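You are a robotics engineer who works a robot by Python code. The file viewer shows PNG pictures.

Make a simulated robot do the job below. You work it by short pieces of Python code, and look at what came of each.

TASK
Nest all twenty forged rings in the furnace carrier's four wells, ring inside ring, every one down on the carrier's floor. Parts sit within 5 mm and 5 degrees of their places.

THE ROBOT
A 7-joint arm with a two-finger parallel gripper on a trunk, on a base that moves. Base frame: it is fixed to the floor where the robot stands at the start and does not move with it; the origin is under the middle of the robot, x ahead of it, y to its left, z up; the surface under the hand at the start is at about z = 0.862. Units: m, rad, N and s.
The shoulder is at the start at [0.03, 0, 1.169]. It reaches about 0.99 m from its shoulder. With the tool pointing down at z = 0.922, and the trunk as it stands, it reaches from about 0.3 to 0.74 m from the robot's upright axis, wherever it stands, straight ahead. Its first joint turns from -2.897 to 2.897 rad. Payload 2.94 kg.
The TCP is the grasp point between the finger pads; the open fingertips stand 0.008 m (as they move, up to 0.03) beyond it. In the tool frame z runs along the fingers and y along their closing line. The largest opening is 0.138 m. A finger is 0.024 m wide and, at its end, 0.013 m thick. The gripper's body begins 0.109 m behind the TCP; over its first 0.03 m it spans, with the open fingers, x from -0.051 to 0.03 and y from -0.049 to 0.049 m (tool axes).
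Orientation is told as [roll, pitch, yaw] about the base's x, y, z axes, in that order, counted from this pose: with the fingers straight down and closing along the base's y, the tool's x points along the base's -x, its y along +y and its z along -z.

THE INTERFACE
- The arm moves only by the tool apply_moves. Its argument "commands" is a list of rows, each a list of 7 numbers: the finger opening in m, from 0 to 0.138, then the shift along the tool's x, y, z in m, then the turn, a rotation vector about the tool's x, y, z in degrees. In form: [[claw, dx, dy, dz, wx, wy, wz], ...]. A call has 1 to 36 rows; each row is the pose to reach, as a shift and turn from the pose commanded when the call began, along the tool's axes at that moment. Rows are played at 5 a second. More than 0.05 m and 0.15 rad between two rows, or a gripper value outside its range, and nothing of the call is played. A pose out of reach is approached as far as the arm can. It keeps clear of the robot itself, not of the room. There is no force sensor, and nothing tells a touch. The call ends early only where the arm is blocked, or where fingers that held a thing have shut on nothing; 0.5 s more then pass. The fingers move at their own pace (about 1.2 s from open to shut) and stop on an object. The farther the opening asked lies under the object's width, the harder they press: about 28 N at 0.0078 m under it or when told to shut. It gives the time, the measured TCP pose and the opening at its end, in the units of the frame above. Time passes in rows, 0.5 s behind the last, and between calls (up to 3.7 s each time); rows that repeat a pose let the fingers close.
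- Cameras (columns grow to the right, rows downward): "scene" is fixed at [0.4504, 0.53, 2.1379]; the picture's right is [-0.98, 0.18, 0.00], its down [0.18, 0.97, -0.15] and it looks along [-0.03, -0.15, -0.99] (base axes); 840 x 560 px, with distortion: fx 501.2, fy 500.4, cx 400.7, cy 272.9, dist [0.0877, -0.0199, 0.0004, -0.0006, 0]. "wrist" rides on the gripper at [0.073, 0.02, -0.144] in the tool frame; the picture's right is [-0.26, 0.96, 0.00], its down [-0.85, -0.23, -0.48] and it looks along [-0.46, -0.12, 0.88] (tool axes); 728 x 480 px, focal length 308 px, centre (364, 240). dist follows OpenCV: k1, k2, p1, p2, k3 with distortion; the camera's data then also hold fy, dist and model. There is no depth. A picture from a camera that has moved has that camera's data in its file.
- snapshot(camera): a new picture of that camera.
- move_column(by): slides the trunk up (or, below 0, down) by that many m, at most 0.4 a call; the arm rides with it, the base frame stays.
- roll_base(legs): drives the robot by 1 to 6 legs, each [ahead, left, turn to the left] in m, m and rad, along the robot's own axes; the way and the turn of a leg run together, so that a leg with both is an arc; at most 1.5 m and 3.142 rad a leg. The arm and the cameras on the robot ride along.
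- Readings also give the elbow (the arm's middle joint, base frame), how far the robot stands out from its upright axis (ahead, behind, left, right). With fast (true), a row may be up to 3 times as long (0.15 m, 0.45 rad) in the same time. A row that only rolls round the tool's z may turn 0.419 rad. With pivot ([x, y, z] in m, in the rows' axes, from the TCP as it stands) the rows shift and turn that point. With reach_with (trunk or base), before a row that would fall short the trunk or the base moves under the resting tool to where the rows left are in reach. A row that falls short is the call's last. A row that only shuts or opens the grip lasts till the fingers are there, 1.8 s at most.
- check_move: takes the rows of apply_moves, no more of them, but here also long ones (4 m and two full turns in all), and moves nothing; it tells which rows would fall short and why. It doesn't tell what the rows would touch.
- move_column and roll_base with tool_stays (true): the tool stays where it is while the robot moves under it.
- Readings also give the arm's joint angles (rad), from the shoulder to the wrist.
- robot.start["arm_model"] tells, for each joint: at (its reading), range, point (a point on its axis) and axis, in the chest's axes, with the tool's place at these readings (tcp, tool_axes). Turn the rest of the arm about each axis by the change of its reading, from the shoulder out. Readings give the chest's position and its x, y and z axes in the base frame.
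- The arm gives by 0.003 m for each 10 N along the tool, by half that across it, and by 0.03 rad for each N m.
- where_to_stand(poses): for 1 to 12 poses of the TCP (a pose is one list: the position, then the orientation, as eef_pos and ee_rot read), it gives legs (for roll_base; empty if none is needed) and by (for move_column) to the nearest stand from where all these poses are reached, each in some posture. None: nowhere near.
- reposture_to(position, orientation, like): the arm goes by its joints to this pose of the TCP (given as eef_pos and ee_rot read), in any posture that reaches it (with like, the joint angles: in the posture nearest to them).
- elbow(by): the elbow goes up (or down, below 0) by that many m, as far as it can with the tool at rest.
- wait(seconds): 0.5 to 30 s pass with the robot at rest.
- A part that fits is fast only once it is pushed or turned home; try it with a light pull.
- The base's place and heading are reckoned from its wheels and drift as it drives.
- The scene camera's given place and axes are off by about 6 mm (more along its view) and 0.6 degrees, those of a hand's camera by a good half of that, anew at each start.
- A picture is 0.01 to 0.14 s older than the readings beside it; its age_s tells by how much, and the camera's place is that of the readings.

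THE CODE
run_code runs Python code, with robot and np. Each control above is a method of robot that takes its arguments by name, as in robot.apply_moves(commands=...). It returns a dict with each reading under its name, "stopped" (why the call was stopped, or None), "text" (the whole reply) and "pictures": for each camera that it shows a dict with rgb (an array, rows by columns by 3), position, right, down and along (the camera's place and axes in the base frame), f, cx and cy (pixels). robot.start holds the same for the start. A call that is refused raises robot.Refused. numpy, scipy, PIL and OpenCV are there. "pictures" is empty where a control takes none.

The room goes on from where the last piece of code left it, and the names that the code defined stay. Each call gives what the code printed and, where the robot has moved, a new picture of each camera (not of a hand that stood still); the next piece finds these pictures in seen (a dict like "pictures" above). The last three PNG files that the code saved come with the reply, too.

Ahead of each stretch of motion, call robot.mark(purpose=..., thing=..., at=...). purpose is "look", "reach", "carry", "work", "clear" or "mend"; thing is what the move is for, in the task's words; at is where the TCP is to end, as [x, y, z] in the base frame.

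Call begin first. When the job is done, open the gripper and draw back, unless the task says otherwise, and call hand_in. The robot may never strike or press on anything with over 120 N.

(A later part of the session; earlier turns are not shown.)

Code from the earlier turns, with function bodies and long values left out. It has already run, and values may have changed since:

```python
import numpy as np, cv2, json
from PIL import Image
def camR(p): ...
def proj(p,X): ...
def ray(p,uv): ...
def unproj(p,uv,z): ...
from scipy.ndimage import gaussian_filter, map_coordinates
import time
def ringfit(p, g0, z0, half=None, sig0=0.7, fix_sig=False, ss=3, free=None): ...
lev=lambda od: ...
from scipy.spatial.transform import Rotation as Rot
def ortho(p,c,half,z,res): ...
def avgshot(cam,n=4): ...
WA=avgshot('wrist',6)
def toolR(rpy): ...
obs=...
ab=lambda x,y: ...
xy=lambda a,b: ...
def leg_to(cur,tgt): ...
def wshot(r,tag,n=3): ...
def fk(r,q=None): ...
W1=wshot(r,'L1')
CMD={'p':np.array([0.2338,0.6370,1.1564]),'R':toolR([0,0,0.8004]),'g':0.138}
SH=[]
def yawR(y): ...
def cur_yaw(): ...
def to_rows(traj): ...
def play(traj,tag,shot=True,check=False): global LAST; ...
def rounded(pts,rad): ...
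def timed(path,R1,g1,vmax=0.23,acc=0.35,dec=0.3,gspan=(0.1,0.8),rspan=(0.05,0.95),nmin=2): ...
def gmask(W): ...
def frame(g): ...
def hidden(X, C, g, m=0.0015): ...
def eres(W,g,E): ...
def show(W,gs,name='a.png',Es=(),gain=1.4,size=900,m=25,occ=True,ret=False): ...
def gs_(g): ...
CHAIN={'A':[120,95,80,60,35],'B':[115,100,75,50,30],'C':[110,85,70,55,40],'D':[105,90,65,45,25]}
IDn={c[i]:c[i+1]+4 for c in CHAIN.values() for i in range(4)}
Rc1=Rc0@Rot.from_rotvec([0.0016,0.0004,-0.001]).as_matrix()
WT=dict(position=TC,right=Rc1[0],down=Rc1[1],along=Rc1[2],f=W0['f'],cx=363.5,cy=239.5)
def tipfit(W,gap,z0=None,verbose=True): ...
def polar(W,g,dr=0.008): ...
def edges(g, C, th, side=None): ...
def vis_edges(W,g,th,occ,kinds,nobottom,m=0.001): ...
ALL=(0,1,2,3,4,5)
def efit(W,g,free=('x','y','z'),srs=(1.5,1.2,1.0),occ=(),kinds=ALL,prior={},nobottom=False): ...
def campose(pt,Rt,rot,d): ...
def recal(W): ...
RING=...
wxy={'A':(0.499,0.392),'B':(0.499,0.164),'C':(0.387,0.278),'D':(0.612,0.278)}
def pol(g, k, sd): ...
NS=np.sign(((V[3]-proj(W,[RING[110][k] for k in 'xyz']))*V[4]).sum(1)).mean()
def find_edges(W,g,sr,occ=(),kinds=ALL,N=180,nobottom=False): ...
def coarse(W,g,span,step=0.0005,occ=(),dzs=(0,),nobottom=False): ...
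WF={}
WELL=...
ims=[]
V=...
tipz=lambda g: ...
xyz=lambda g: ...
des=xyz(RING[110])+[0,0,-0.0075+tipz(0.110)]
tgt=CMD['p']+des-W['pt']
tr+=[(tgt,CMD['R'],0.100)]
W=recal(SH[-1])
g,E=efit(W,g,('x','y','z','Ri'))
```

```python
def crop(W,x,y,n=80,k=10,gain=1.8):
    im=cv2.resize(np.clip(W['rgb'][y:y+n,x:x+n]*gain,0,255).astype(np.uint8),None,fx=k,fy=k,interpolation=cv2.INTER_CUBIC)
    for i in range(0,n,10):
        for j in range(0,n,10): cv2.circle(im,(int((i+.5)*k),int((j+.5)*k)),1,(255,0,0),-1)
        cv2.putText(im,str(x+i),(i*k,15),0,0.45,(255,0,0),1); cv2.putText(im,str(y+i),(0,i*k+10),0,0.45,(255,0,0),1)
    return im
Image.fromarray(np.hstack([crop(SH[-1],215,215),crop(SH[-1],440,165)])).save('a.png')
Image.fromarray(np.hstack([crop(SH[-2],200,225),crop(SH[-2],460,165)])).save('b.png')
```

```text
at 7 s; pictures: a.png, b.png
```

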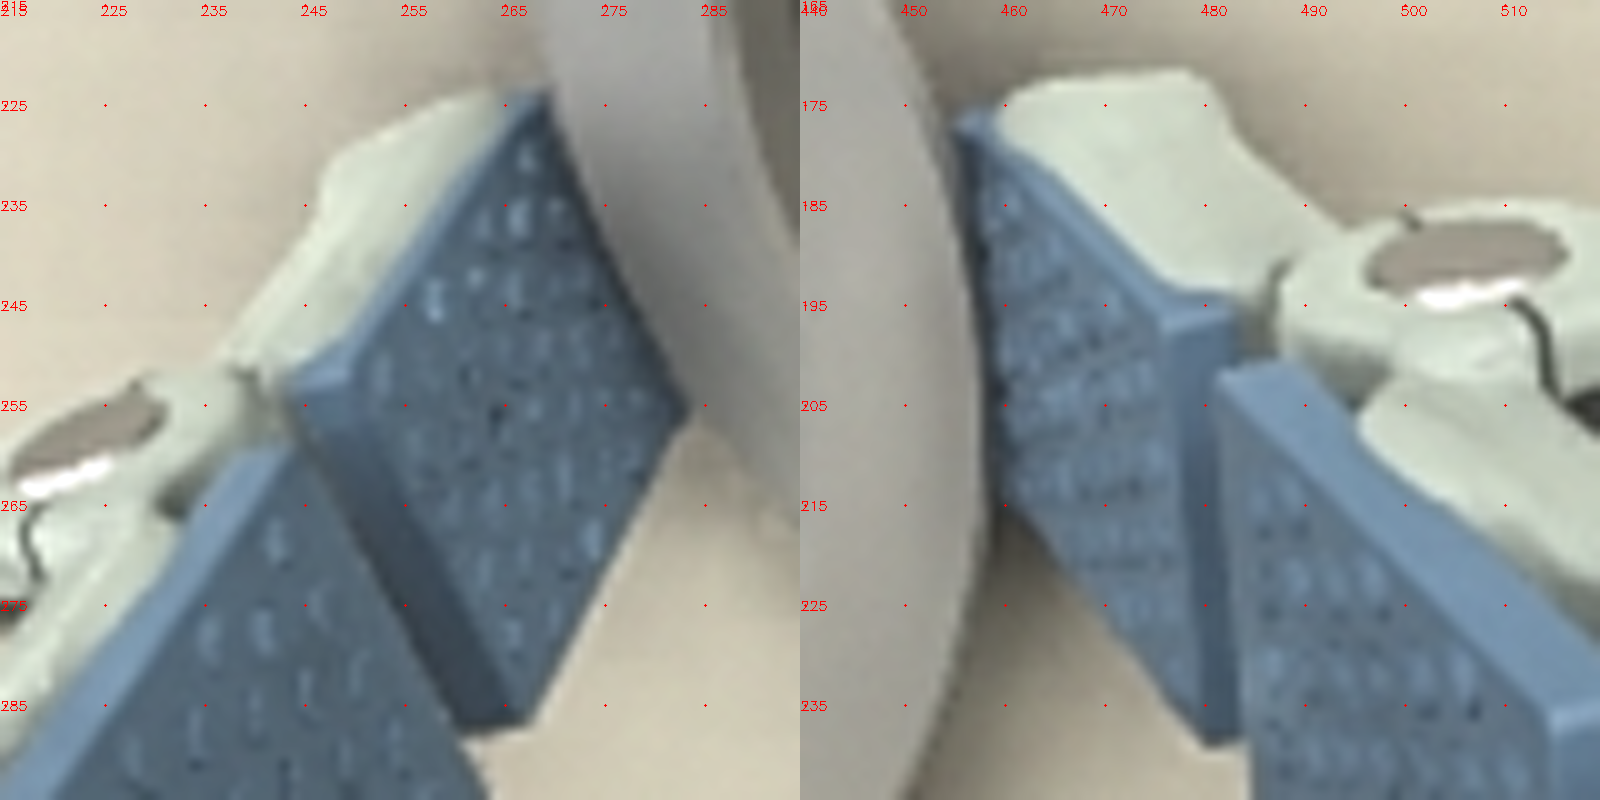

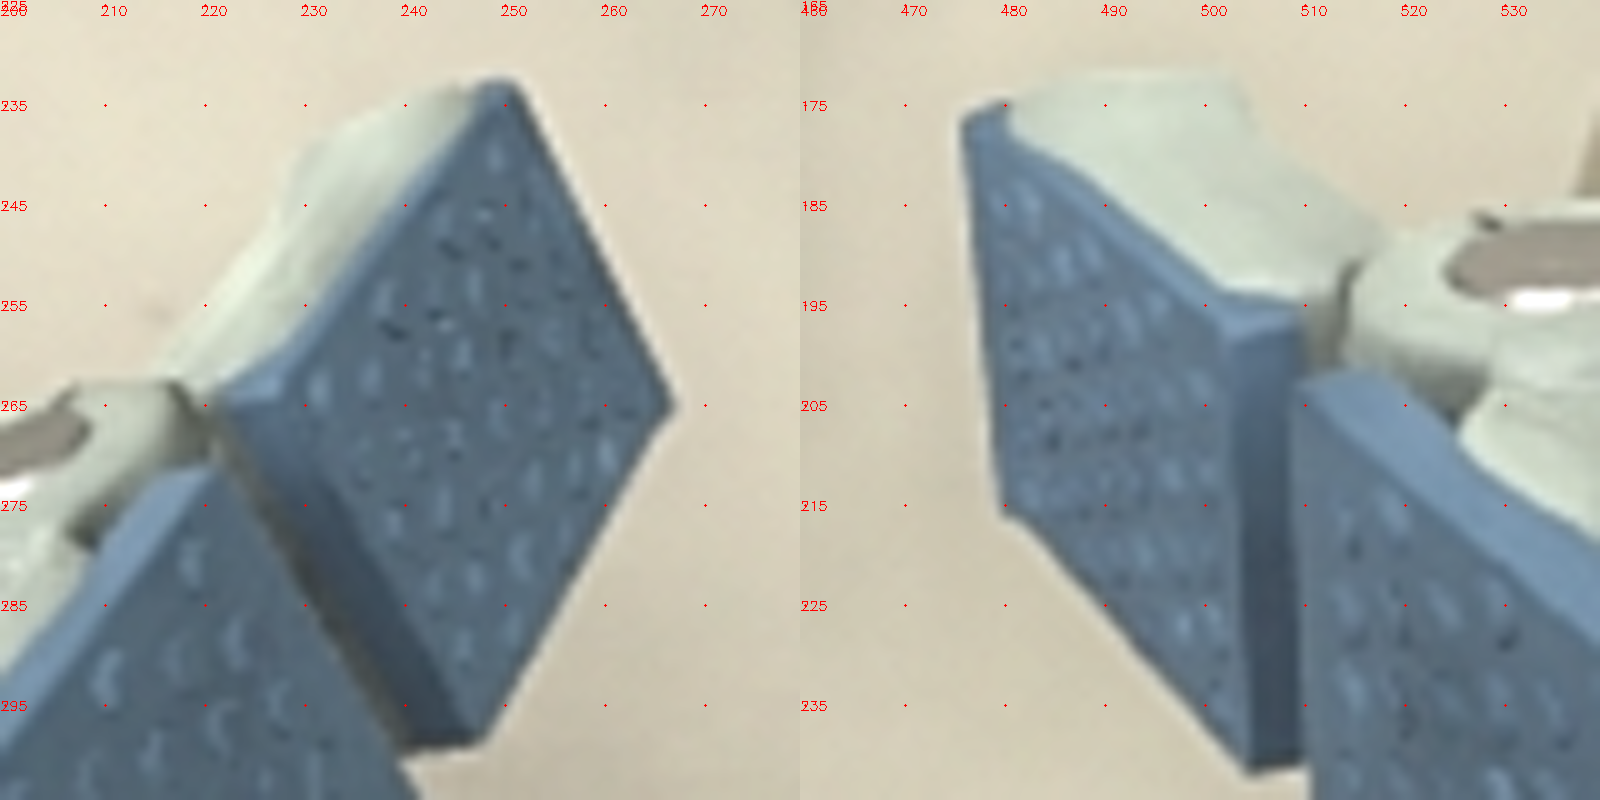

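```python
def nd(uv): d=ray(WT,uv); return d[:,:2]/d[:,2:]
for name,gap,c in [('130 tip',130.2,[(250.7,232.5),(267.2,265),(475.5,176.5),(479.5,216)]),('130 base',130.2,[(227.5,264),(247.5,299),(502,198),(504.3,242.2)]),
  ('112 tip',111.8,[(269.3,223.5),(283.8,255.5),(454.7,176.3),(459.5,214.5)]),('112 base',111.8,[(249.7,252.5),(267.3,287.2),(475.7,196.7),(480.3,239.3)]),
  ('138 tip',138.2,obs[:4])]:
    n=nd(c); print(name,n.round(4).tolist()); print('   dy',(n[2,1]-n[0,1]).round(4),(n[3,1]-n[1,1]).round(4),'depth by gap',gap/(n[2,1]-n[0,1]),gap/(n[3,1]-n[1,1]),'by x',-72.8/n[:,0].mean(),'by width',24/((n[0,0]-n[1,0]+n[2,0]-n[3,0])/2),'ymid',n[:,1].mean())
print('ring top depth',(W['Rt'].T@(xyz(g)-W['position']))*1e3)
print(LAST['text'])
```

```text
130 tip [[-0.3879, -0.5313], [-0.5344, -0.5305], [-0.3913, 0.2796], [-0.5399, 0.2797]]
   dy 0.8109 0.8102 depth by gap 160.56323787200787 160.6980701396249 by x 157.1204169877075 by width 162.65523542637857 ymid -0.12561790644582355
130 base [[-0.49, -0.6764], [-0.6677, -0.6766], [-0.4917, 0.3604], [-0.6714, 0.3591]]
   dy 1.0368 1.0357 depth by gap 125.57312013717015 125.71100736084819 by x 125.47365883492294 by width 134.2724726075578 ymid -0.15838292589557068
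112 tip [[-0.372, -0.4512], [-0.5111, -0.4522], [-0.3725, 0.213], [-0.5155, 0.212]]
   dy 0.6642 0.6642 depth by gap 168.32164750465842 168.32463401264013 by x 164.42707818280505 by width 170.14845854980223 ymid -0.11962123896181373
112 base [[-0.4649, -0.5715], [-0.6331, -0.5733], [-0.4632, 0.2735], [-0.6357, 0.2742]]
   dy 0.845 0.8476 depth by gap 132.304372540197 131.90569802143264 by x 132.54389312868307 by width 140.87869078116074 ymid -0.14925724345028885
138 tip [[-0.3983, -0.5695], [-0.5471, -0.5709], [-0.4005, 0.3116], [-0.551, 0.3113]]
   dy 0.8812 0.8822 depth by gap 156.83635150383563 156.6504920070054 by x 153.51520669467143 by width 160.32377409870642 ymid -0.12937987744687285
ring top depth [-71.98602977 -19.84739241 161.41639989]
time_s: 6.8
eef_pos: [0.2753, 0.7283, 0.8796]
ee_rot: [-0.006, 0.003, 1.1]
finger_gap: 0.1118
joint angles: [-0.127, 0.867, 0.461, 1.614, -0.508, 0.784, 0.513]
elbow: [0.2672, 0.4607, 1.3798]
joints allow a turn about the tool's z of: [3.491, -3.84]
trunk travel left (down, up): [-0.389, 0.065]
robot x, y, heading: [0.0813, 0.1957, 0.804]
stands out: [0.57, 0.283, 0.312, 0.283]
chest position: [0.0835, 0.1948, 1.1689]
chest axes: [[0.6962, 0.7179, 0.0], [-0.7179, 0.6962, -0.0001], [0.0, 0.0001, 1.0]]
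at 7 s; pictures: none, as the robot has not moved
```

```python
LIP=0.0029
TIPC=Rc1@(np.array([-0.4742,-0.1294,1])*0.1535)
for V in [WA]+SH: recal(V)
tipz=lambda g:0.008-0.058+np.sqrt(0.08**2-(g/2-0.014)**2)
ZT=0.848
for od in RING: RING[od]['z']=ZT+RING[od]['h']
for k in WELL:
    g=efit(W1,dict(WF['L1',k],z=0.8627),('x','y'),srs=(1,1))[0]; WELL[k].update(x=g['x'],y=g['y'],z=0.8627)
tgt=CMD['p']+[0,0,-0.0045]
robot.mark(purpose='mend',thing='110 mm forged ring',at=tgt.tolist())
r=play([(CMD['p'],CMD['R'],0.118),(tgt,CMD['R'],0.118),(tgt,CMD['R'],0.118),(tgt,CMD['R'],0.100)],'grip110b')
W=recal(SH[-1]); print(W['pt'])
g=coarse(W,RING[110],0.003,dzs=(-.001,0,.001)); g,E=efit(W,g,('x','y','z','Ri')); print(gs_(g),W['Rt'].T@(xyz(g)-W['pt']),'tip',tipz(r['finger_gap']))
Image.fromarray(np.hstack([crop(SH[-1],215,215),crop(SH[-1],440,165)])).save('a.png')
```

```text
grip110b rows 4 t 8.5 pos [0.2755, 0.7288, 0.873] err mm [ 0.6  2.2 -1. ] mrad [-5. -3.  0.] gap 0.1118 stopped None
[0.27604711 0.72791491 0.87462176]
x 275.6 y 726.9 z 863.4 OD 110.00 ID 86.74 h 15.0 tilt 0 0 n 649 e 0.18 [ 1.12215193e-03 -1.85094721e-05  1.11880366e-02] tip 0.01814976155497537
at 9 s; pictures: scene, wrist, a.png
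```

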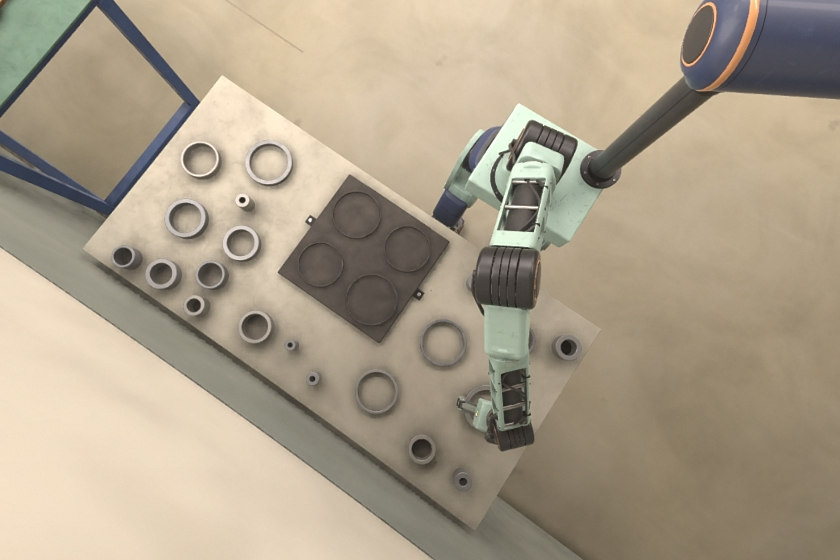

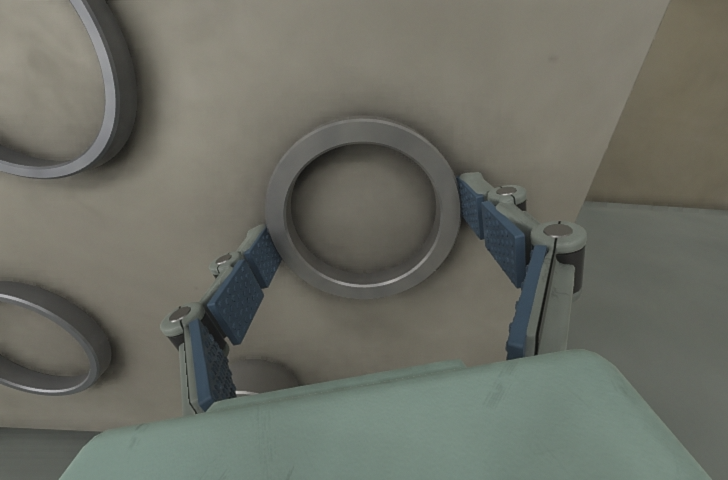

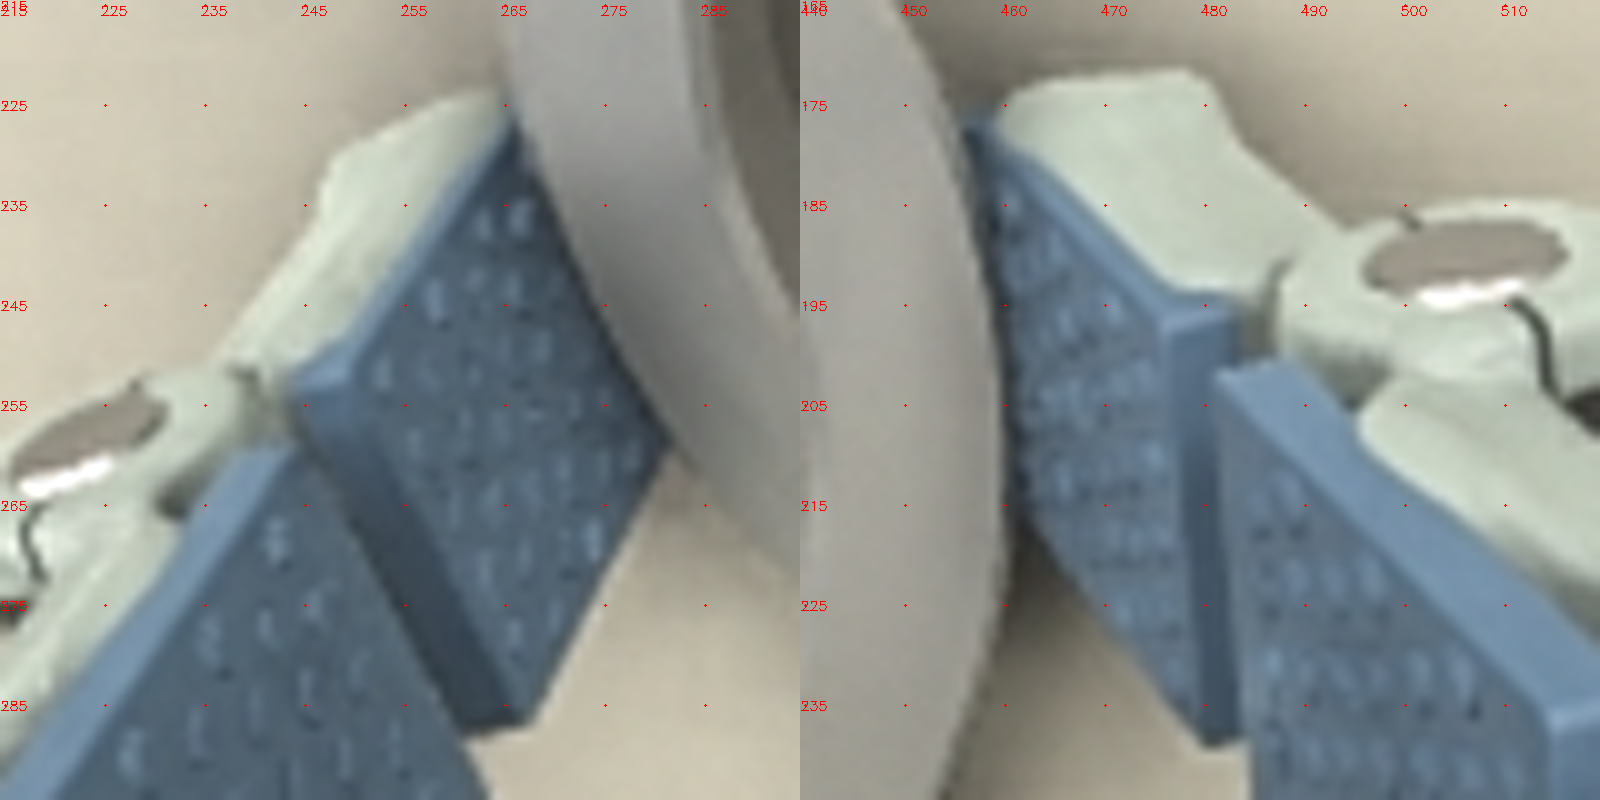

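```python
HELD={'od':110,'off':W['Rt'].T@(xyz(g)-W['pt'])}
PLACED={k:[] for k in CHAIN}
def shoulder(): return np.array(LAST['chest position'])+0.03*np.array(LAST['chest axes'][0])
def clearance(traj):
    # least height of the lowest carried point over whatever lies under it, along the way
    P_=[CMD['p']]+[t[0] for t in traj]; Gs=[CMD['g']]+[t[2] for t in traj]; Rs=[CMD['R']]+[t[1] for t in traj]; worst=(1,None)
    for i in range(len(P_)-1):
        for f in (0,.25,.5,.75):
            p=P_[i]*(1-f)+P_[i+1]*f
            if min(np.linalg.norm((p-P_[0])[:2]),np.linalg.norm((p-P_[-1])[:2]))<0.002: continue
            gap=HELD['od']/1e3 if HELD else Gs[i]
            items=[(p[:2]+sg*Rs[i][:2,1]*(gap/2+0.008),0.016,p[2]-tipz(gap)) for sg in(-1,1)]
            if HELD: items.append((p[:2],gap/2,p[2]-HELD['off'][2]-RING[HELD['od']]['h']))
            for od,o in list(RING.items())+list(WELL.items()):
                if HELD and od==HELD['od']: continue
                for c,rad,z in items:
                    if np.hypot(c[0]-o['x'],c[1]-o['y'])<rad+o['Ro']+0.008 and z-o['z']<worst[0]: worst=(z-o['z'],od)
    return worst
def travel(tgt,yaw,g1,zc,gspan=(0.15,0.7),R1=None):
    p=CMD['p']; A=np.r_[p[:2],max(zc,p[2]+0.02)]; B=np.r_[tgt[:2],max(zc,tgt[2]+0.02)]
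    pts=[p,A]; rad=[((A[2]-p[2])*0.7,0.07)]
    sh=shoulder()[:2]; d=(B-A)[:2]; k=np.dot(sh-A[:2],d)/d.dot(d)
    if 0.02<k<0.98 and np.linalg.norm(A[:2]+k*d-sh)<0.285:
        M=(A+B)/2; n=A[:2]+k*d-sh; n/=np.linalg.norm(n)
        lim=min(0.285,np.linalg.norm(A[:2]-sh)-0.001,np.linalg.norm(B[:2]-sh)-0.001)
        while np.linalg.norm(rounded([A,M,B],[(1,1)])[:,:2]-sh,axis=1).min()<lim: M[:2]+=0.005*n
        pts.append(M); rad.append((0.3,0.3))
    pts+=[B,tgt]; rad.append((0.07,(B[2]-tgt[2])*0.7))
    tr=timed(rounded(pts,rad),yawR(yaw) if R1 is None else R1,g1,gspan=gspan,rspan=(0.08,0.9),dec=0.25)
    c=clearance(tr); print('clearance %.0f mm over'%(c[0]*1e3),c[1])
    assert c[0]>0.012
    return tr
def azim(p): d=np.array(p)[:2]-shoulder()[:2]; return np.arctan2(d[1],d[0])
w=WELL['C']; print(np.linalg.norm((xyz(w)-shoulder())[:2]),azim(xyz(w)))
yaw=0.5
tgt=xyz(w)+[0,0,0.028+0.015]-yawR(yaw)@HELD['off']
tr=travel(tgt,yaw,CMD['g'],0.955)
robot.mark(purpose='carry',thing='110 mm forged ring',at=(tgt-[0,0,0.033]).tolist())
r=play(tr,'hov110',check=True); print(r['joint angles'])
W=recal(SH[-1]); print(W['pt'],W['pt']-CMD['p'])
def heldfit(W,verbose=True):
    g=dict(RING[HELD['od']]); g.update(zip('xyz',W['pt']+W['Rt']@HELD['off'])); g.update(tx=0,ty=0)
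    g=coarse(W,g,0.001,dzs=(-.001,0,.001,.002)); g,E=efit(W,g,('x','y','z','tx','ty'),prior={'tx':.01,'ty':.01})
    off=W['Rt'].T@(xyz(g)-W['pt'])
    if verbose: print('held',gs_(g),'in tool',(off*1e3).round(2))
    return g,off
RING[110]['Ri']=0.0435
gh,off=heldfit(W)
gw=coarse(W,w,0.005,occ=[gh]); gw,E=efit(W,gw,('x','y','Ri','Ro','h'),occ=[gh]); print(gs_(gw))
show(W,[gh,gw],size=1200,gain=1.8)
```

```text
0.2952363635027247 0.29405844404517156
clearance 50 mm over C
hov110 rows 16 t 12.1 pos [0.3882, 0.3026, 0.9158] err mm [ 0.4  0.1 -1.1] mrad [0. 0. 2.] gap 0.1118 stopped None
[0.761, 0.311, 0.274, 2.475, -0.225, 0.375, 0.01]
[0.38951582 0.30154347 0.91663557] [ 0.00169043 -0.00091872 -0.00025247]
held x 388.6 y 301.0 z 905.0 OD 110.00 ID 87.00 h 15.0 tilt 10 -1 n 653 e 0.20 in tool [ 1.09 -0.09 11.59]
x 391.1 y 296.1 z 862.7 OD 123.10 ID 114.28 h 4.4 tilt 0 0 n 141 e 0.17
at 12 s; pictures: scene, wrist, a.png
```

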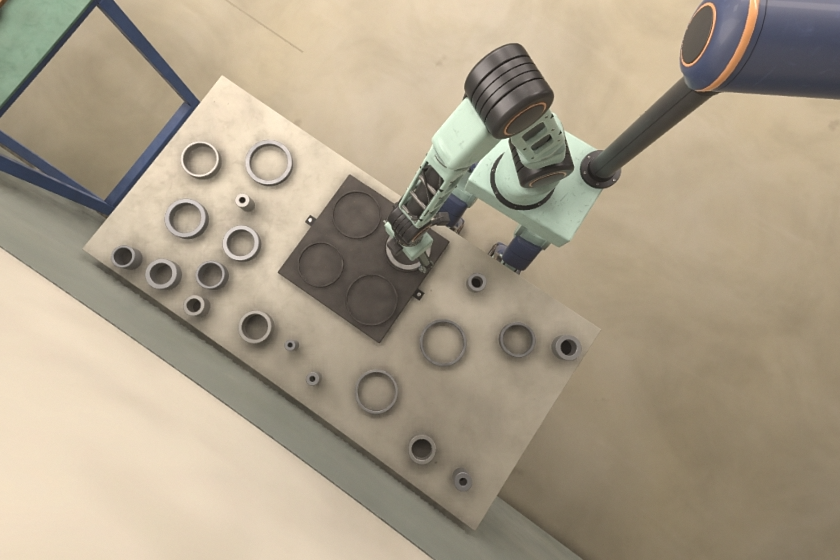

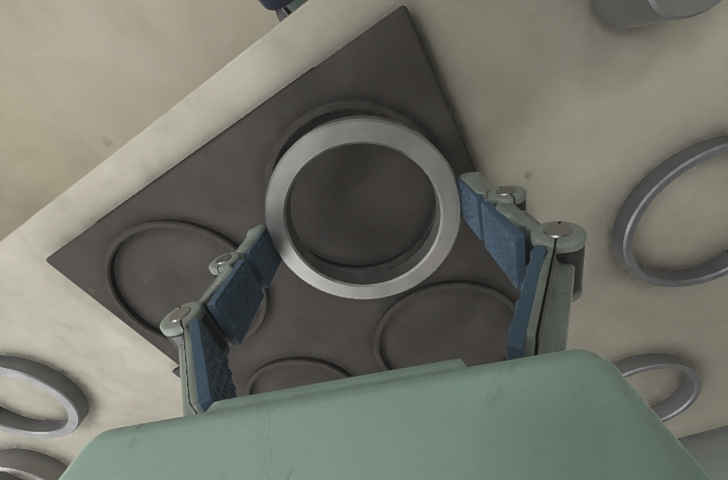

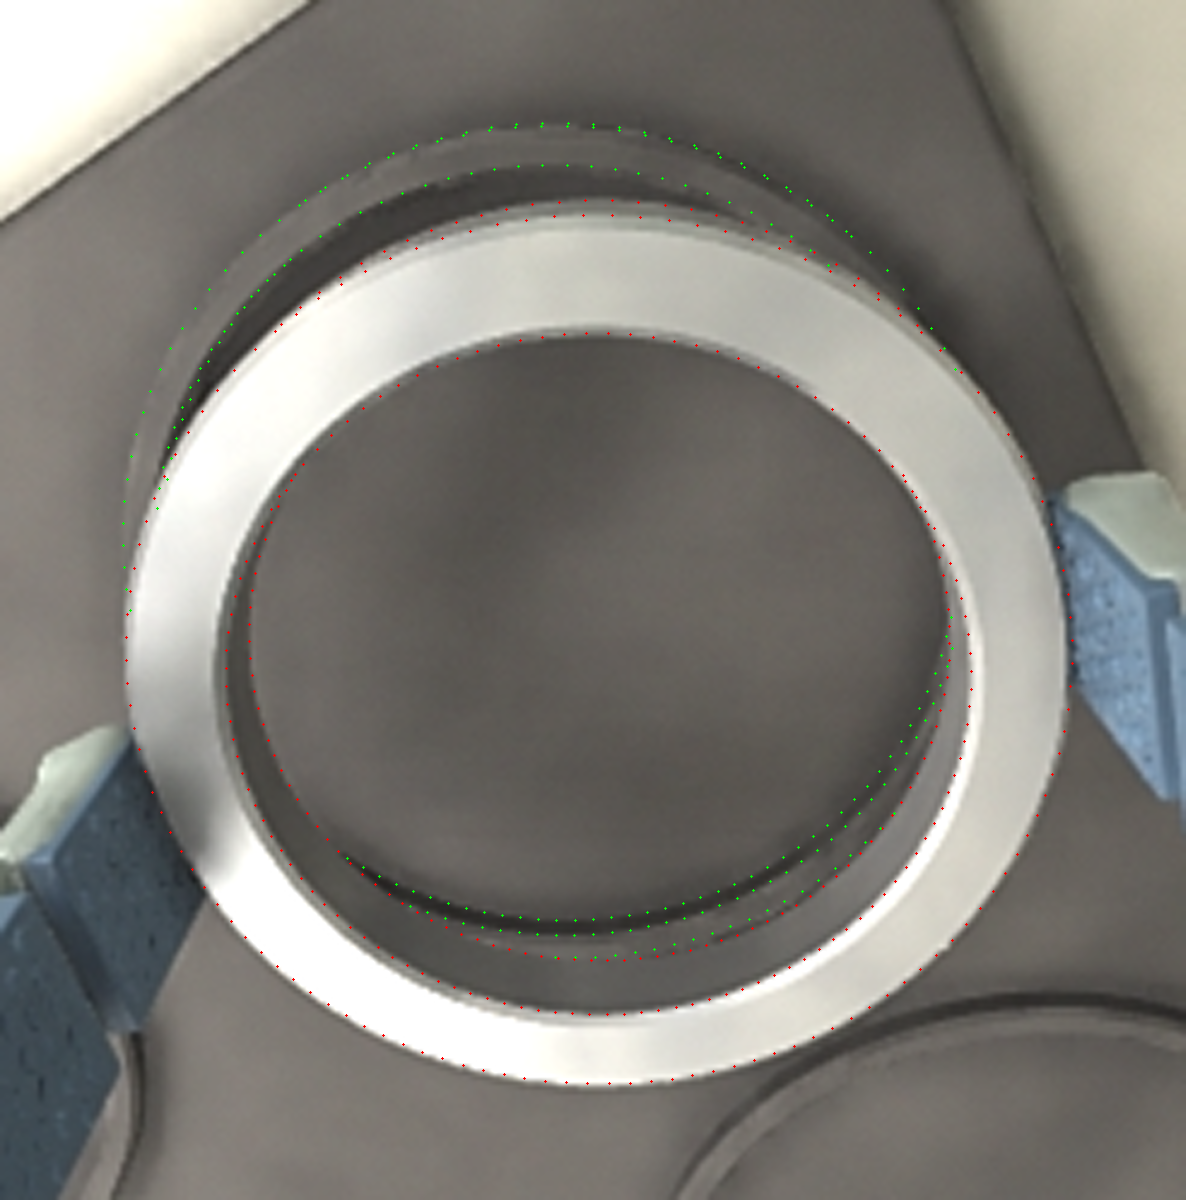

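```python
def obj(k): return WELL[k] if isinstance(k,str) else RING[k]
def detect(W,keys,span=0.008,occ=[],off=(0,0),dzs=(-.003,0,.003),verbose=True):
    W.setdefault('det',{})
    for k in keys:
        g=obj(k); g=dict(g,x=g['x']+off[0],y=g['y']+off[1])
        g=coarse(W,g,span,step=0.0007,occ=occ,dzs=dzs); g,E=efit(W,g,occ=occ,prior={'z':0.003}); W['det'][k]=(g,E)
        if verbose: print(W['tag'],k,gs_(g))
    return [W['det'][k][0] for k in keys]
for k in WELL: WELL[k]['h']=0.0048
Wh=SH[-1]
o1=detect(Wh,['A','B','C',115,105,120],occ=[gh],off=(0.003,-0.004)); show(Wh,o1,'a.png',size=1450,gain=1.8)
o2=detect(W1,['A','B','C','D',110,115,105,85,45,65,40],span=0.005); show(W1,o2,'b.png',size=1450,gain=1.8)
o3=detect(SH[1],[110,115,105,65],span=0.005)
o4=detect(SH[3],[115,105],span=0.006)
o5=detect(WA,['A','B','C','D',120,90,35,105,115],off=(0.003,-0.006)); show(WA,o5,'c.png',size=1200,gain=1.5)
```

```text
hov110 A x 504.3 y 406.3 z 865.2 OD 132.00 ID 124.00 h 4.8 tilt 0 0 n 179 e 0.48
hov110 B x 502.4 y 182.1 z 861.9 OD 127.00 ID 119.00 h 4.8 tilt 0 0 n 251 e 0.43
hov110 C x 391.0 y 295.8 z 863.6 OD 122.00 ID 114.00 h 4.8 tilt 0 0 n 149 e 0.34
hov110 115 x 349.2 y 544.9 z 865.4 OD 115.00 ID 102.20 h 15.0 tilt 0 0 n 352 e 0.20
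hov110 105 x 531.9 y 625.6 z 867.5 OD 105.00 ID 92.20 h 15.0 tilt 0 0 n 277 e 0.19
hov110 120 x 698.7 y 2.6 z 861.2 OD 120.00 ID 97.20 h 15.0 tilt 0 0 n 322 e 0.19
L1 A x 503.3 y 411.1 z 859.7 OD 132.00 ID 124.00 h 4.8 tilt 0 0 n 211 e 0.39
L1 B x 495.1 y 189.8 z 864.8 OD 127.00 ID 119.00 h 4.8 tilt 0 0 n 120 e 0.54
L1 C x 388.5 y 299.6 z 859.0 OD 122.00 ID 114.00 h 4.8 tilt 0 0 n 205 e 0.57
L1 D x 615.1 y 295.9 z 858.0 OD 117.00 ID 109.00 h 4.8 tilt 0 0 n 259 e 0.37
L1 110 x 273.1 y 728.4 z 866.1 OD 110.00 ID 87.00 h 15.0 tilt 0 0 n 349 e 0.18
L1 115 x 343.6 y 553.5 z 865.7 OD 115.00 ID 102.20 h 15.0 tilt 0 0 n 374 e 0.39
L1 105 x 529.2 y 636.8 z 864.2 OD 105.00 ID 92.20 h 15.0 tilt 0 0 n 383 e 0.36
L1 85 x 163.5 y 581.4 z 865.5 OD 85.00 ID 72.20 h 22.7 tilt 0 0 n 173 e 0.36
L1 45 x 233.4 y 423.7 z 886.2 OD 45.00 ID 27.20 h 38.1 tilt 0 0 n 390 e 0.56
L1 65 x 445.2 y 786.2 z 884.2 OD 65.00 ID 47.20 h 30.4 tilt 0 0 n 467 e 0.38
L1 40 x 364.6 y 866.5 z 905.1 OD 40.00 ID 16.00 h 45.8 tilt 0 0 n 426 e 0.20
pre110 110 x 274.7 y 728.8 z 863.6 OD 110.00 ID 87.00 h 15.0 tilt 0 0 n 507 e 0.37
pre110 115 x 346.1 y 554.0 z 861.6 OD 115.00 ID 102.20 h 15.0 tilt 0 0 n 282 e 0.21
pre110 105 x 530.6 y 637.9 z 861.9 OD 105.00 ID 92.20 h 15.0 tilt 0 0 n 523 e 0.37
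pre110 65 x 446.7 y 787.0 z 880.1 OD 65.00 ID 47.20 h 30.4 tilt 0 0 n 395 e 0.37
grip110b 115 x 347.1 y 552.2 z 860.8 OD 115.00 ID 102.20 h 15.0 tilt 0 0 n 235 e 0.26
grip110b 105 x 530.7 y 636.6 z 861.7 OD 105.00 ID 92.20 h 15.0 tilt 0 0 n 380 e 0.20
start A x 503.3 y 406.0 z 865.6 OD 132.00 ID 124.00 h 4.8 tilt 0 0 n 132 e 0.18
start B x 500.8 y 181.4 z 863.4 OD 127.00 ID 119.00 h 4.8 tilt 0 0 n 172 e 0.19
start C x 389.8 y 295.3 z 863.7 OD 122.00 ID 114.00 h 4.8 tilt 0 0 n 182 e 0.20
start D x 614.8 y 292.2 z 864.4 OD 117.00 ID 109.00 h 4.8 tilt 0 0 n 191 e 0.19
start 120 x 697.3 y 2.3 z 864.6 OD 120.00 ID 97.20 h 15.0 tilt 0 0 n 460 e 0.25
start 90 x 797.7 y 201.3 z 874.1 OD 90.00 ID 67.20 h 22.7 tilt 0 0 n 480 e 0.19
start 35 x 765.9 y 102.0 z 901.7 OD 35.00 ID 14.00 h 45.8 tilt 0 0 n 435 e 0.39
start 105 x 531.6 y 627.8 z 868.0 OD 105.00 ID 92.20 h 15.0 tilt 0 0 n 377 e 0.21
start 115 x 348.2 y 545.9 z 864.1 OD 115.00 ID 102.20 h 15.0 tilt 0 0 n 166 e 0.36
at 12 s; pictures: a.png, b.png, c.png
```

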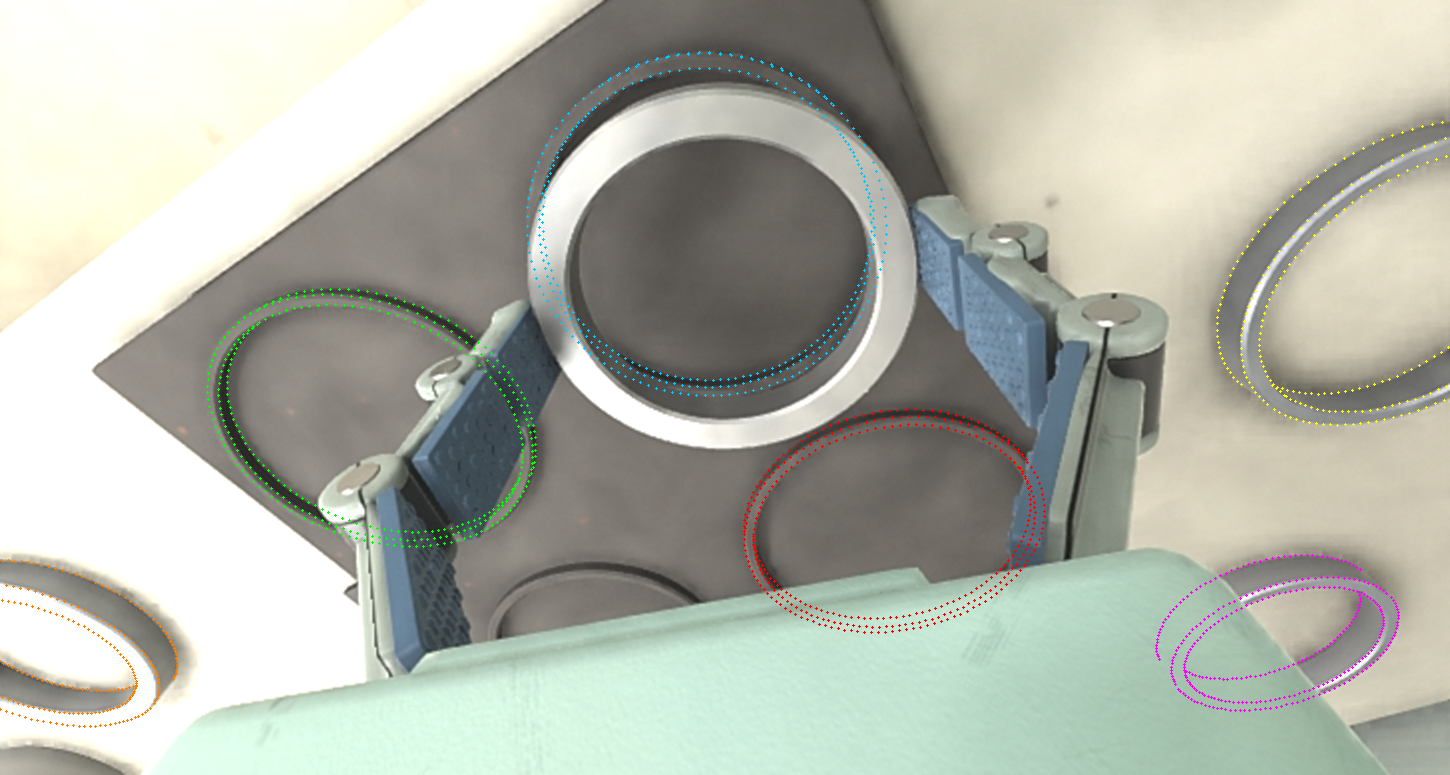

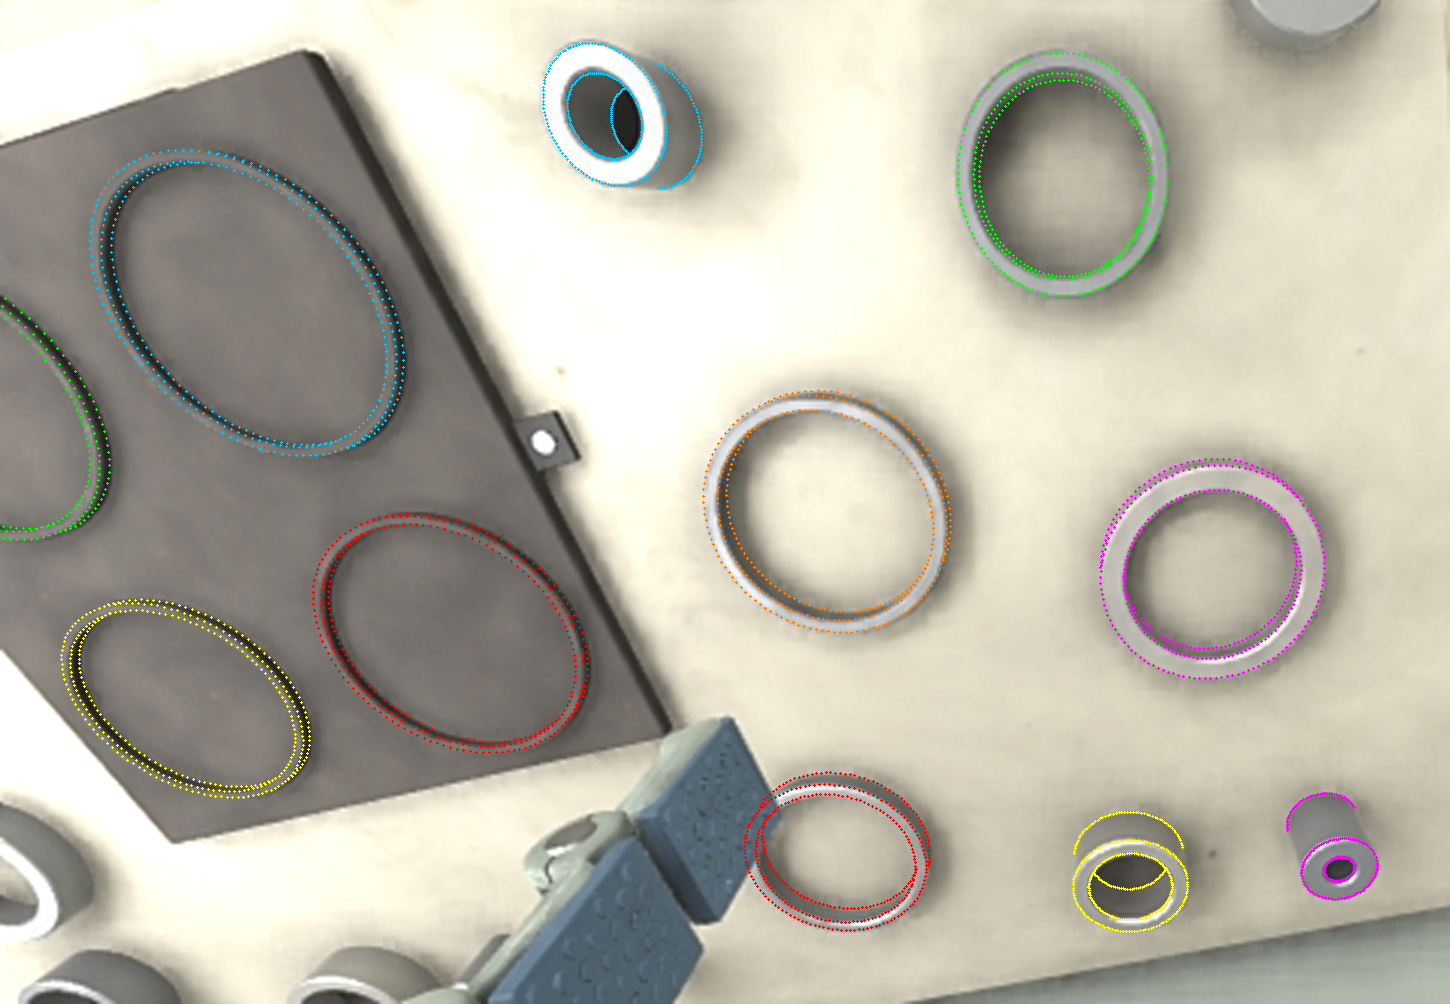

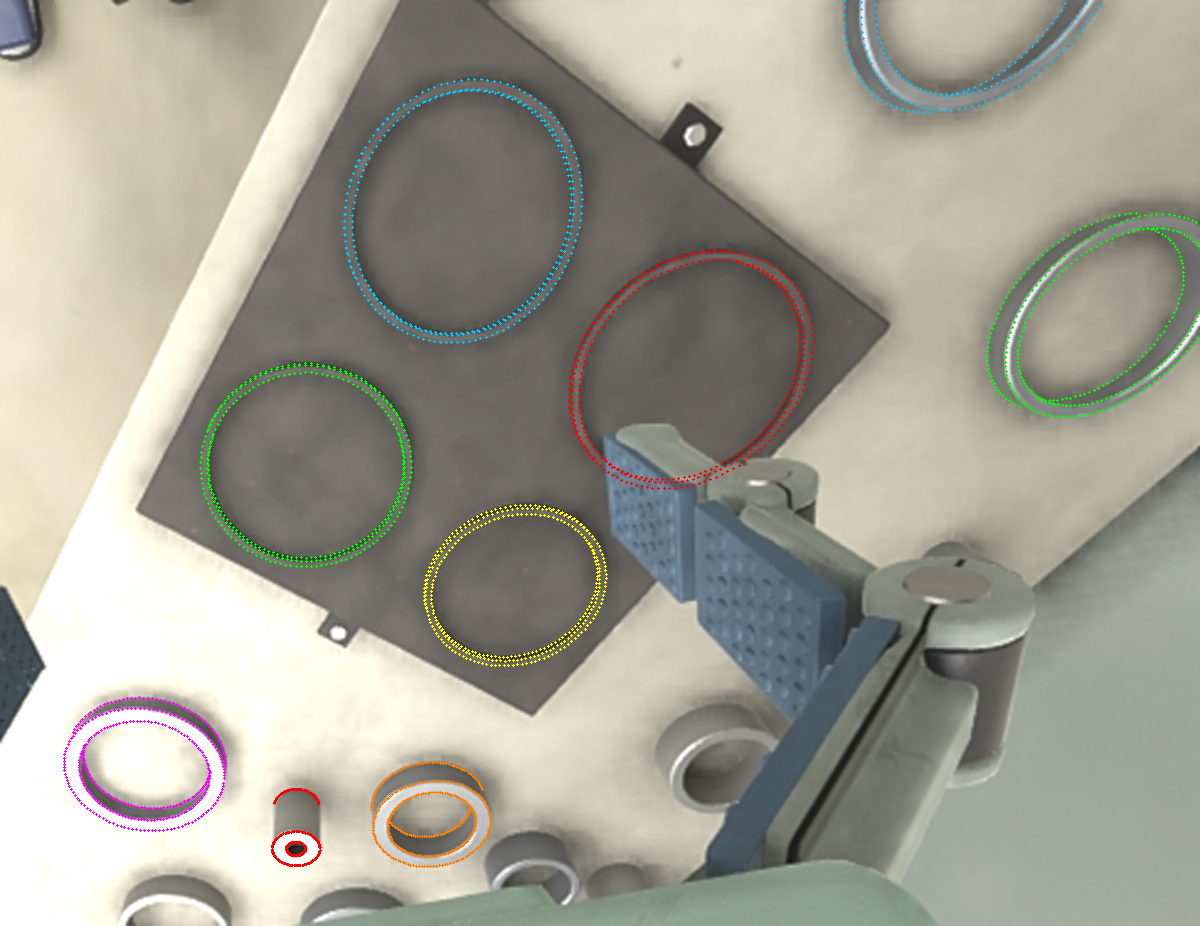

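```python
GL=dict(ZT=848.,ZW=862.7,H0=15.,DH=7.7,clr=2.2,bias=0.,ch=1.2,wi=4.2,wo=13.,wh=4.6,rx=0.,ry=0.,rz=0.,df=0.,k1=0.)
def geom(k,x,y,G_,placed=False):
    if isinstance(k,str):
        od=CHAIN[k][0]; return dict(x=x,y=y,z=G_['ZW']/1e3,h=G_['wh']/1e3,Ri=(od+G_['wi'])/2e3,Ro=(od+G_['wo'])/2e3,c=0.,well=True)
    h=G_['H0']+G_['DH']*lev(k); nx=[c[c.index(k)+1] for c in CHAIN.values() if k in c[:4]]
    return dict(x=x,y=y,z=((G_['ZW']-G_['wh'] if placed else G_['ZT'])+h)/1e3,h=h/1e3,Ro=(k+G_['bias'])/2e3,Ri=((nx[0]+G_['clr']) if nx else IDn[k])/2e3,c=G_['ch']/1e3)
def viewcam(W,G_,v):
    c=campose(W['pt']+v[:3]/1e3,Rot.from_rotvec(v[3:]/1e3).as_matrix()@W['Rt'],np.array([G_['rx'],G_['ry'],G_['rz']])/1e3,np.zeros(3))
    c['f']+=G_['df']
    if G_['k1']: c['dist']=np.array([G_['k1']/1e3,0,0,0,0])
    return c
def BA(views,gfree,sp=3.,sr=4.,iters=6,re=1,verbose=True):
    G_=dict(GL); keys=sorted({(k,bool(W.get('placed',{}).get(k))) for W in views for k in W['det']},key=str)
    pos={k:np.mean([xyz(W['det'][k[0]][0])[:2] for W in views if k[0] in W['det'] and bool(W.get('placed',{}).get(k[0]))==k[1]],0)*1e3 for k in keys}
    ng=len(gfree); x=np.r_[[G_[k] for k in gfree],np.concatenate([pos[k] for k in keys]),np.zeros(6*len(views))]; ov=ng+2*len(keys)
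    for rep in range(re+1):
      for it in range(iters):
        Hm=np.eye(len(x))*1e-3; b=np.zeros(len(x)); errs={}
        for vi,W in enumerate(views):
            for k,(g,E) in W['det'].items():
                pl=bool(W.get('placed',{}).get(k)); ki=ng+2*keys.index((k,pl)); idx=np.r_[:ng,ki,ki+1,ov+6*vi:ov+6*vi+6]
                def mk(q):
                    Gq=dict(G_,**dict(zip(gfree,q[:ng]))); return viewcam(W,Gq,q[ng+2:]),geom(k,q[ng]/1e3,q[ng+1]/1e3,Gq,pl)
                if rep and it==0:
                    c_,g_=mk(x[idx]); E=find_edges(dict(W,**c_),g_,1.0,W.get('occ',[])); W['det'][k]=(g,E)
                f=lambda q:eres(*mk(q),E)
                q=x[idx]; r0=f(q); J=np.stack([(f(q+1e-3*e)-r0)/1e-3 for e in np.eye(len(q))],1)
                w_=E[:,7]**2/(1+(r0/0.35)**2)/1.0**2
                Hm[np.ix_(idx,idx)]+=J.T@(J*w_[:,None]); b[idx]+=J.T@(w_*r0); errs[W['tag'],k]=round(float(np.median(abs(r0))*1.48),2)
            i=np.arange(6)+ov+6*vi; pw=1/np.r_[[sp]*3,[sr]*3]**2; Hm[i,i]+=pw; b[i]+=pw*x[i]
        x=x-np.linalg.solve(Hm,b)
    sd=np.sqrt(np.diag(np.linalg.inv(Hm)))
    G_.update(zip(gfree,map(float,x[:ng]))); pos={k:x[ng+2*i:ng+2*i+2] for i,k in enumerate(keys)}; vs=x[ov:].reshape(-1,6)
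    if verbose:
        print({k:'%.2f+-%.2f'%(G_[k],sd[i]) for i,k in enumerate(gfree)})
        for W,v in zip(views,vs): print(W['tag'],v.round(1),{k[1]:e for k,e in errs.items() if k[0]==W['tag']})
        print({k:v.round(1).tolist() for k,v in pos.items()})
    return G_,pos,vs
Wh['occ']=[gh]
t0=time.time()
base=['ZT','ZW','H0','DH','clr','bias','ch','wi','wo','wh','rx','ry','rz']
views=[WA,W1,SH[1],SH[3],Wh]
res1=BA(views,base); print(time.time()-t0)
res2=BA(views,base+['df','k1'])
```

```text
{'ZT': '846.62+-1.46', 'ZW': '863.67+-1.45', 'H0': '15.10+-0.07', 'DH': '7.95+-0.06', 'clr': '2.78+-0.16', 'bias': '0.91+-0.18', 'ch': '1.24+-0.03', 'wi': '3.55+-0.27', 'wo': '12.41+-0.28', 'wh': '5.07+-0.13', 'rx': '-5.13+-1.85', 'ry': '-3.77+-1.94', 'rz': '-0.68+-5.76'}
start [ 0.   4.   0.7 -0.1 -0.3 -0.6] {'A': 0.21, 'B': 0.3, 'C': 0.22, 'D': 0.21, 120: 0.21, 90: 0.21, 35: 0.35, 105: 0.19, 115: 0.34}
L1 [ 1.4 -0.8 -0.9 -1.9 -0.6  0.3] {'A': 0.31, 'B': 0.37, 'C': 0.3, 'D': 0.22, 110: 0.21, 115: 0.52, 105: 0.4, 85: 0.38, 45: 0.57, 65: 0.37, 40: 0.19}
pre110 [ 0.6 -3.2  0.1  0.3  1.8  0.1] {110: 0.35, 115: 0.39, 105: 0.24, 65: 0.34}
grip110b [ 0.3 -1.9 -0.   0.6  0.  -0.7] {115: 0.29, 105: 0.19}
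hov110 [-2.3  2.   0.2  0.1 -0.6  0.9] {'A': 0.42, 'B': 0.52, 'C': 0.5, 115: 0.19, 105: 0.17, 120: 0.19}
{('A', False): [503.0, 408.6], ('B', False): [499.7, 183.7], ('C', False): [388.7, 297.6], ('D', False): [613.9, 294.4], (105, False): [533.1, 634.1], (110, False): [275.9, 725.8], (115, False): [347.2, 549.7], (120, False): [698.9, 2.7], (35, False): [773.4, 101.8], (40, False): [370.9, 869.5], (45, False): [235.8, 420.1], (65, False): [450.4, 785.1], (85, False): [165.5, 577.6], (90, False): [800.8, 203.1]}
2.1199026107788086
{'ZT': '846.53+-1.59', 'ZW': '863.51+-1.58', 'H0': '15.10+-0.08', 'DH': '7.95+-0.06', 'clr': '2.78+-0.15', 'bias': '0.94+-0.18', 'ch': '1.25+-0.03', 'wi': '3.58+-0.27', 'wo': '12.43+-0.28', 'wh': '5.13+-0.13', 'rx': '-5.00+-1.92', 'ry': '-3.53+-2.13', 'rz': '-0.60+-5.76', 'df': '0.11+-0.84', 'k1': '-0.22+-0.62'}
start [-0.   4.   0.7 -0.3 -0.3 -0.7] {'A': 0.19, 'B': 0.27, 'C': 0.2, 'D': 0.19, 120: 0.21, 90: 0.19, 35: 0.36, 105: 0.19, 115: 0.36}
L1 [ 1.4 -1.  -0.8 -1.7 -0.4  0.4] {'A': 0.35, 'B': 0.33, 'C': 0.36, 'D': 0.17, 110: 0.19, 115: 0.51, 105: 0.39, 85: 0.38, 45: 0.49, 65: 0.37, 40: 0.19}
pre110 [ 0.6 -3.2  0.1  0.4  1.8  0.2] {110: 0.37, 115: 0.38, 105: 0.19, 65: 0.34}
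grip110b [ 0.3 -1.9 -0.   0.7  0.1 -0.7] {115: 0.33, 105: 0.19}
hov110 [-2.3  2.1  0.1 -0.1 -0.6  0.8] {'A': 0.42, 'B': 0.51, 'C': 0.52, 115: 0.19, 105: 0.18, 120: 0.19}
{('A', False): [503.1, 408.7], ('B', False): [499.8, 183.7], ('C', False): [388.8, 297.7], ('D', False): [614.1, 294.5], (105, False): [533.1, 634.2], (110, False): [275.9, 725.9], (115, False): [347.3, 549.8], (120, False): [699.0, 2.7], (35, False): [773.5, 101.8], (40, False): [371.0, 869.6], (45, False): [235.9, 420.0], (65, False): [450.5, 785.2], (85, False): [165.6, 577.5], (90, False): [800.9, 203.1]}
at 12 s; pictures: none, as the robot has not moved
```

```python
GL.update(res1[0]); GL['sc']=0.
def geom(k,x,y,G_,placed=False):
    sc=1+G_['sc']/1e3
    if isinstance(k,str):
        od=CHAIN[k][0]*sc; return dict(x=x,y=y,z=G_['ZW']/1e3,h=G_['wh']/1e3,Ri=(od+G_['wi'])/2e3,Ro=(od+G_['wo'])/2e3,c=0.,well=True)
    h=G_['H0']+G_['DH']*lev(k); nx=[c[c.index(k)+1] for c in CHAIN.values() if k in c[:4]]
    return dict(x=x,y=y,z=((G_['ZW']-G_['wh'] if placed else G_['ZT'])+h)/1e3,h=h/1e3,Ro=(k*sc+G_['bias'])/2e3,Ri=((nx[0]*sc+G_['clr']) if nx else IDn[k])/2e3,c=G_['ch']/1e3)
res2=BA(views[1:],base+['sc'],sp=0.7,sr=1.5,re=2)
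res3=BA(views,base+['sc'],sp=2,sr=1.5,re=2)
```

```text
{'ZT': '844.07+-0.60', 'ZW': '861.30+-0.65', 'H0': '15.27+-0.07', 'DH': '7.95+-0.07', 'clr': '2.77+-0.17', 'bias': '0.99+-0.20', 'ch': '1.27+-0.03', 'wi': '3.48+-0.31', 'wo': '12.80+-0.32', 'wh': '5.06+-0.14', 'rx': '-5.21+-0.90', 'ry': '-3.23+-1.04', 'rz': '3.31+-2.07', 'sc': '10.91+-2.67'}
L1 [ 0.4  0.1  1.1 -1.2 -1.2  0.4] {'A': 0.37, 'B': 0.37, 'C': 0.37, 'D': 0.19, 110: 0.19, 115: 0.55, 105: 0.37, 85: 0.54, 45: 0.53, 65: 0.37, 40: 0.19}
pre110 [ 0.  -1.  -0.2 -0.1  1.4  0. ] {110: 0.36, 115: 0.38, 105: 0.19, 65: 0.2}
grip110b [-0.2  0.3 -0.6  0.5  0.3 -1. ] {115: 0.35, 105: 0.19}
hov110 [-0.3  0.6 -0.2  0.1 -0.4  0.5] {'A': 0.36, 'B': 0.54, 'C': 0.37, 115: 0.18, 105: 0.18, 120: 0.19}
{('A', False): [506.7, 409.0], ('B', False): [504.2, 181.8], ('C', False): [391.4, 296.5], ('D', False): [619.3, 294.3], (105, False): [536.3, 636.9], (110, False): [275.9, 728.5], (115, False): [348.7, 550.9], (120, False): [706.0, -0.4], (40, False): [371.6, 874.3], (45, False): [236.8, 419.5], (65, False): [452.3, 789.2], (85, False): [165.2, 578.3]}
{'ZT': '843.81+-1.40', 'ZW': '860.88+-1.37', 'H0': '15.24+-0.09', 'DH': '8.05+-0.07', 'clr': '2.66+-0.16', 'bias': '0.77+-0.19', 'ch': '1.26+-0.03', 'wi': '3.37+-0.26', 'wo': '12.27+-0.27', 'wh': '5.25+-0.13', 'rx': '-4.87+-0.82', 'ry': '-3.29+-0.97', 'rz': '-0.59+-3.80', 'sc': '11.49+-4.04'}
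start [ 0.9  1.4  1.8  0.2 -0.3 -0.7] {'A': 0.19, 'B': 0.19, 'C': 0.19, 'D': 0.19, 120: 0.2, 90: 0.19, 35: 0.36, 105: 0.19, 115: 0.36}
L1 [ 0.7 -0.2  0.7 -1.3 -0.2  0.5] {'A': 0.37, 'B': 0.35, 'C': 0.36, 'D': 0.18, 110: 0.19, 115: 0.55, 105: 0.37, 85: 0.38, 45: 0.5, 65: 0.37, 40: 0.19}
pre110 [ 0.3 -1.4 -0.6  0.2  1.4  0.2] {110: 0.36, 115: 0.36, 105: 0.19, 65: 0.36}
grip110b [-0.  -0.1 -1.1  0.2 -0.1 -0.6] {115: 0.36, 105: 0.19}
hov110 [-1.8  0.3 -0.8 -0.1 -0.9  0.6] {'A': 0.4, 'B': 0.57, 'C': 0.54, 115: 0.18, 105: 0.18, 120: 0.18}
{('A', False): [505.4, 408.0], ('B', False): [502.0, 180.9], ('C', False): [390.0, 295.9], ('D', False): [617.4, 292.7], (105, False): [535.8, 635.6], (110, False): [276.1, 728.1], (115, False): [348.1, 550.3], (120, False): [703.0, -1.7], (35, False): [778.1, 98.3], (40, False): [372.1, 873.3], (45, False): [235.8, 419.4], (65, False): [452.3, 788.0], (85, False): [164.7, 578.3], (90, False): [805.9, 200.5]}
at 12 s; pictures: none, as the robot has not moved
```

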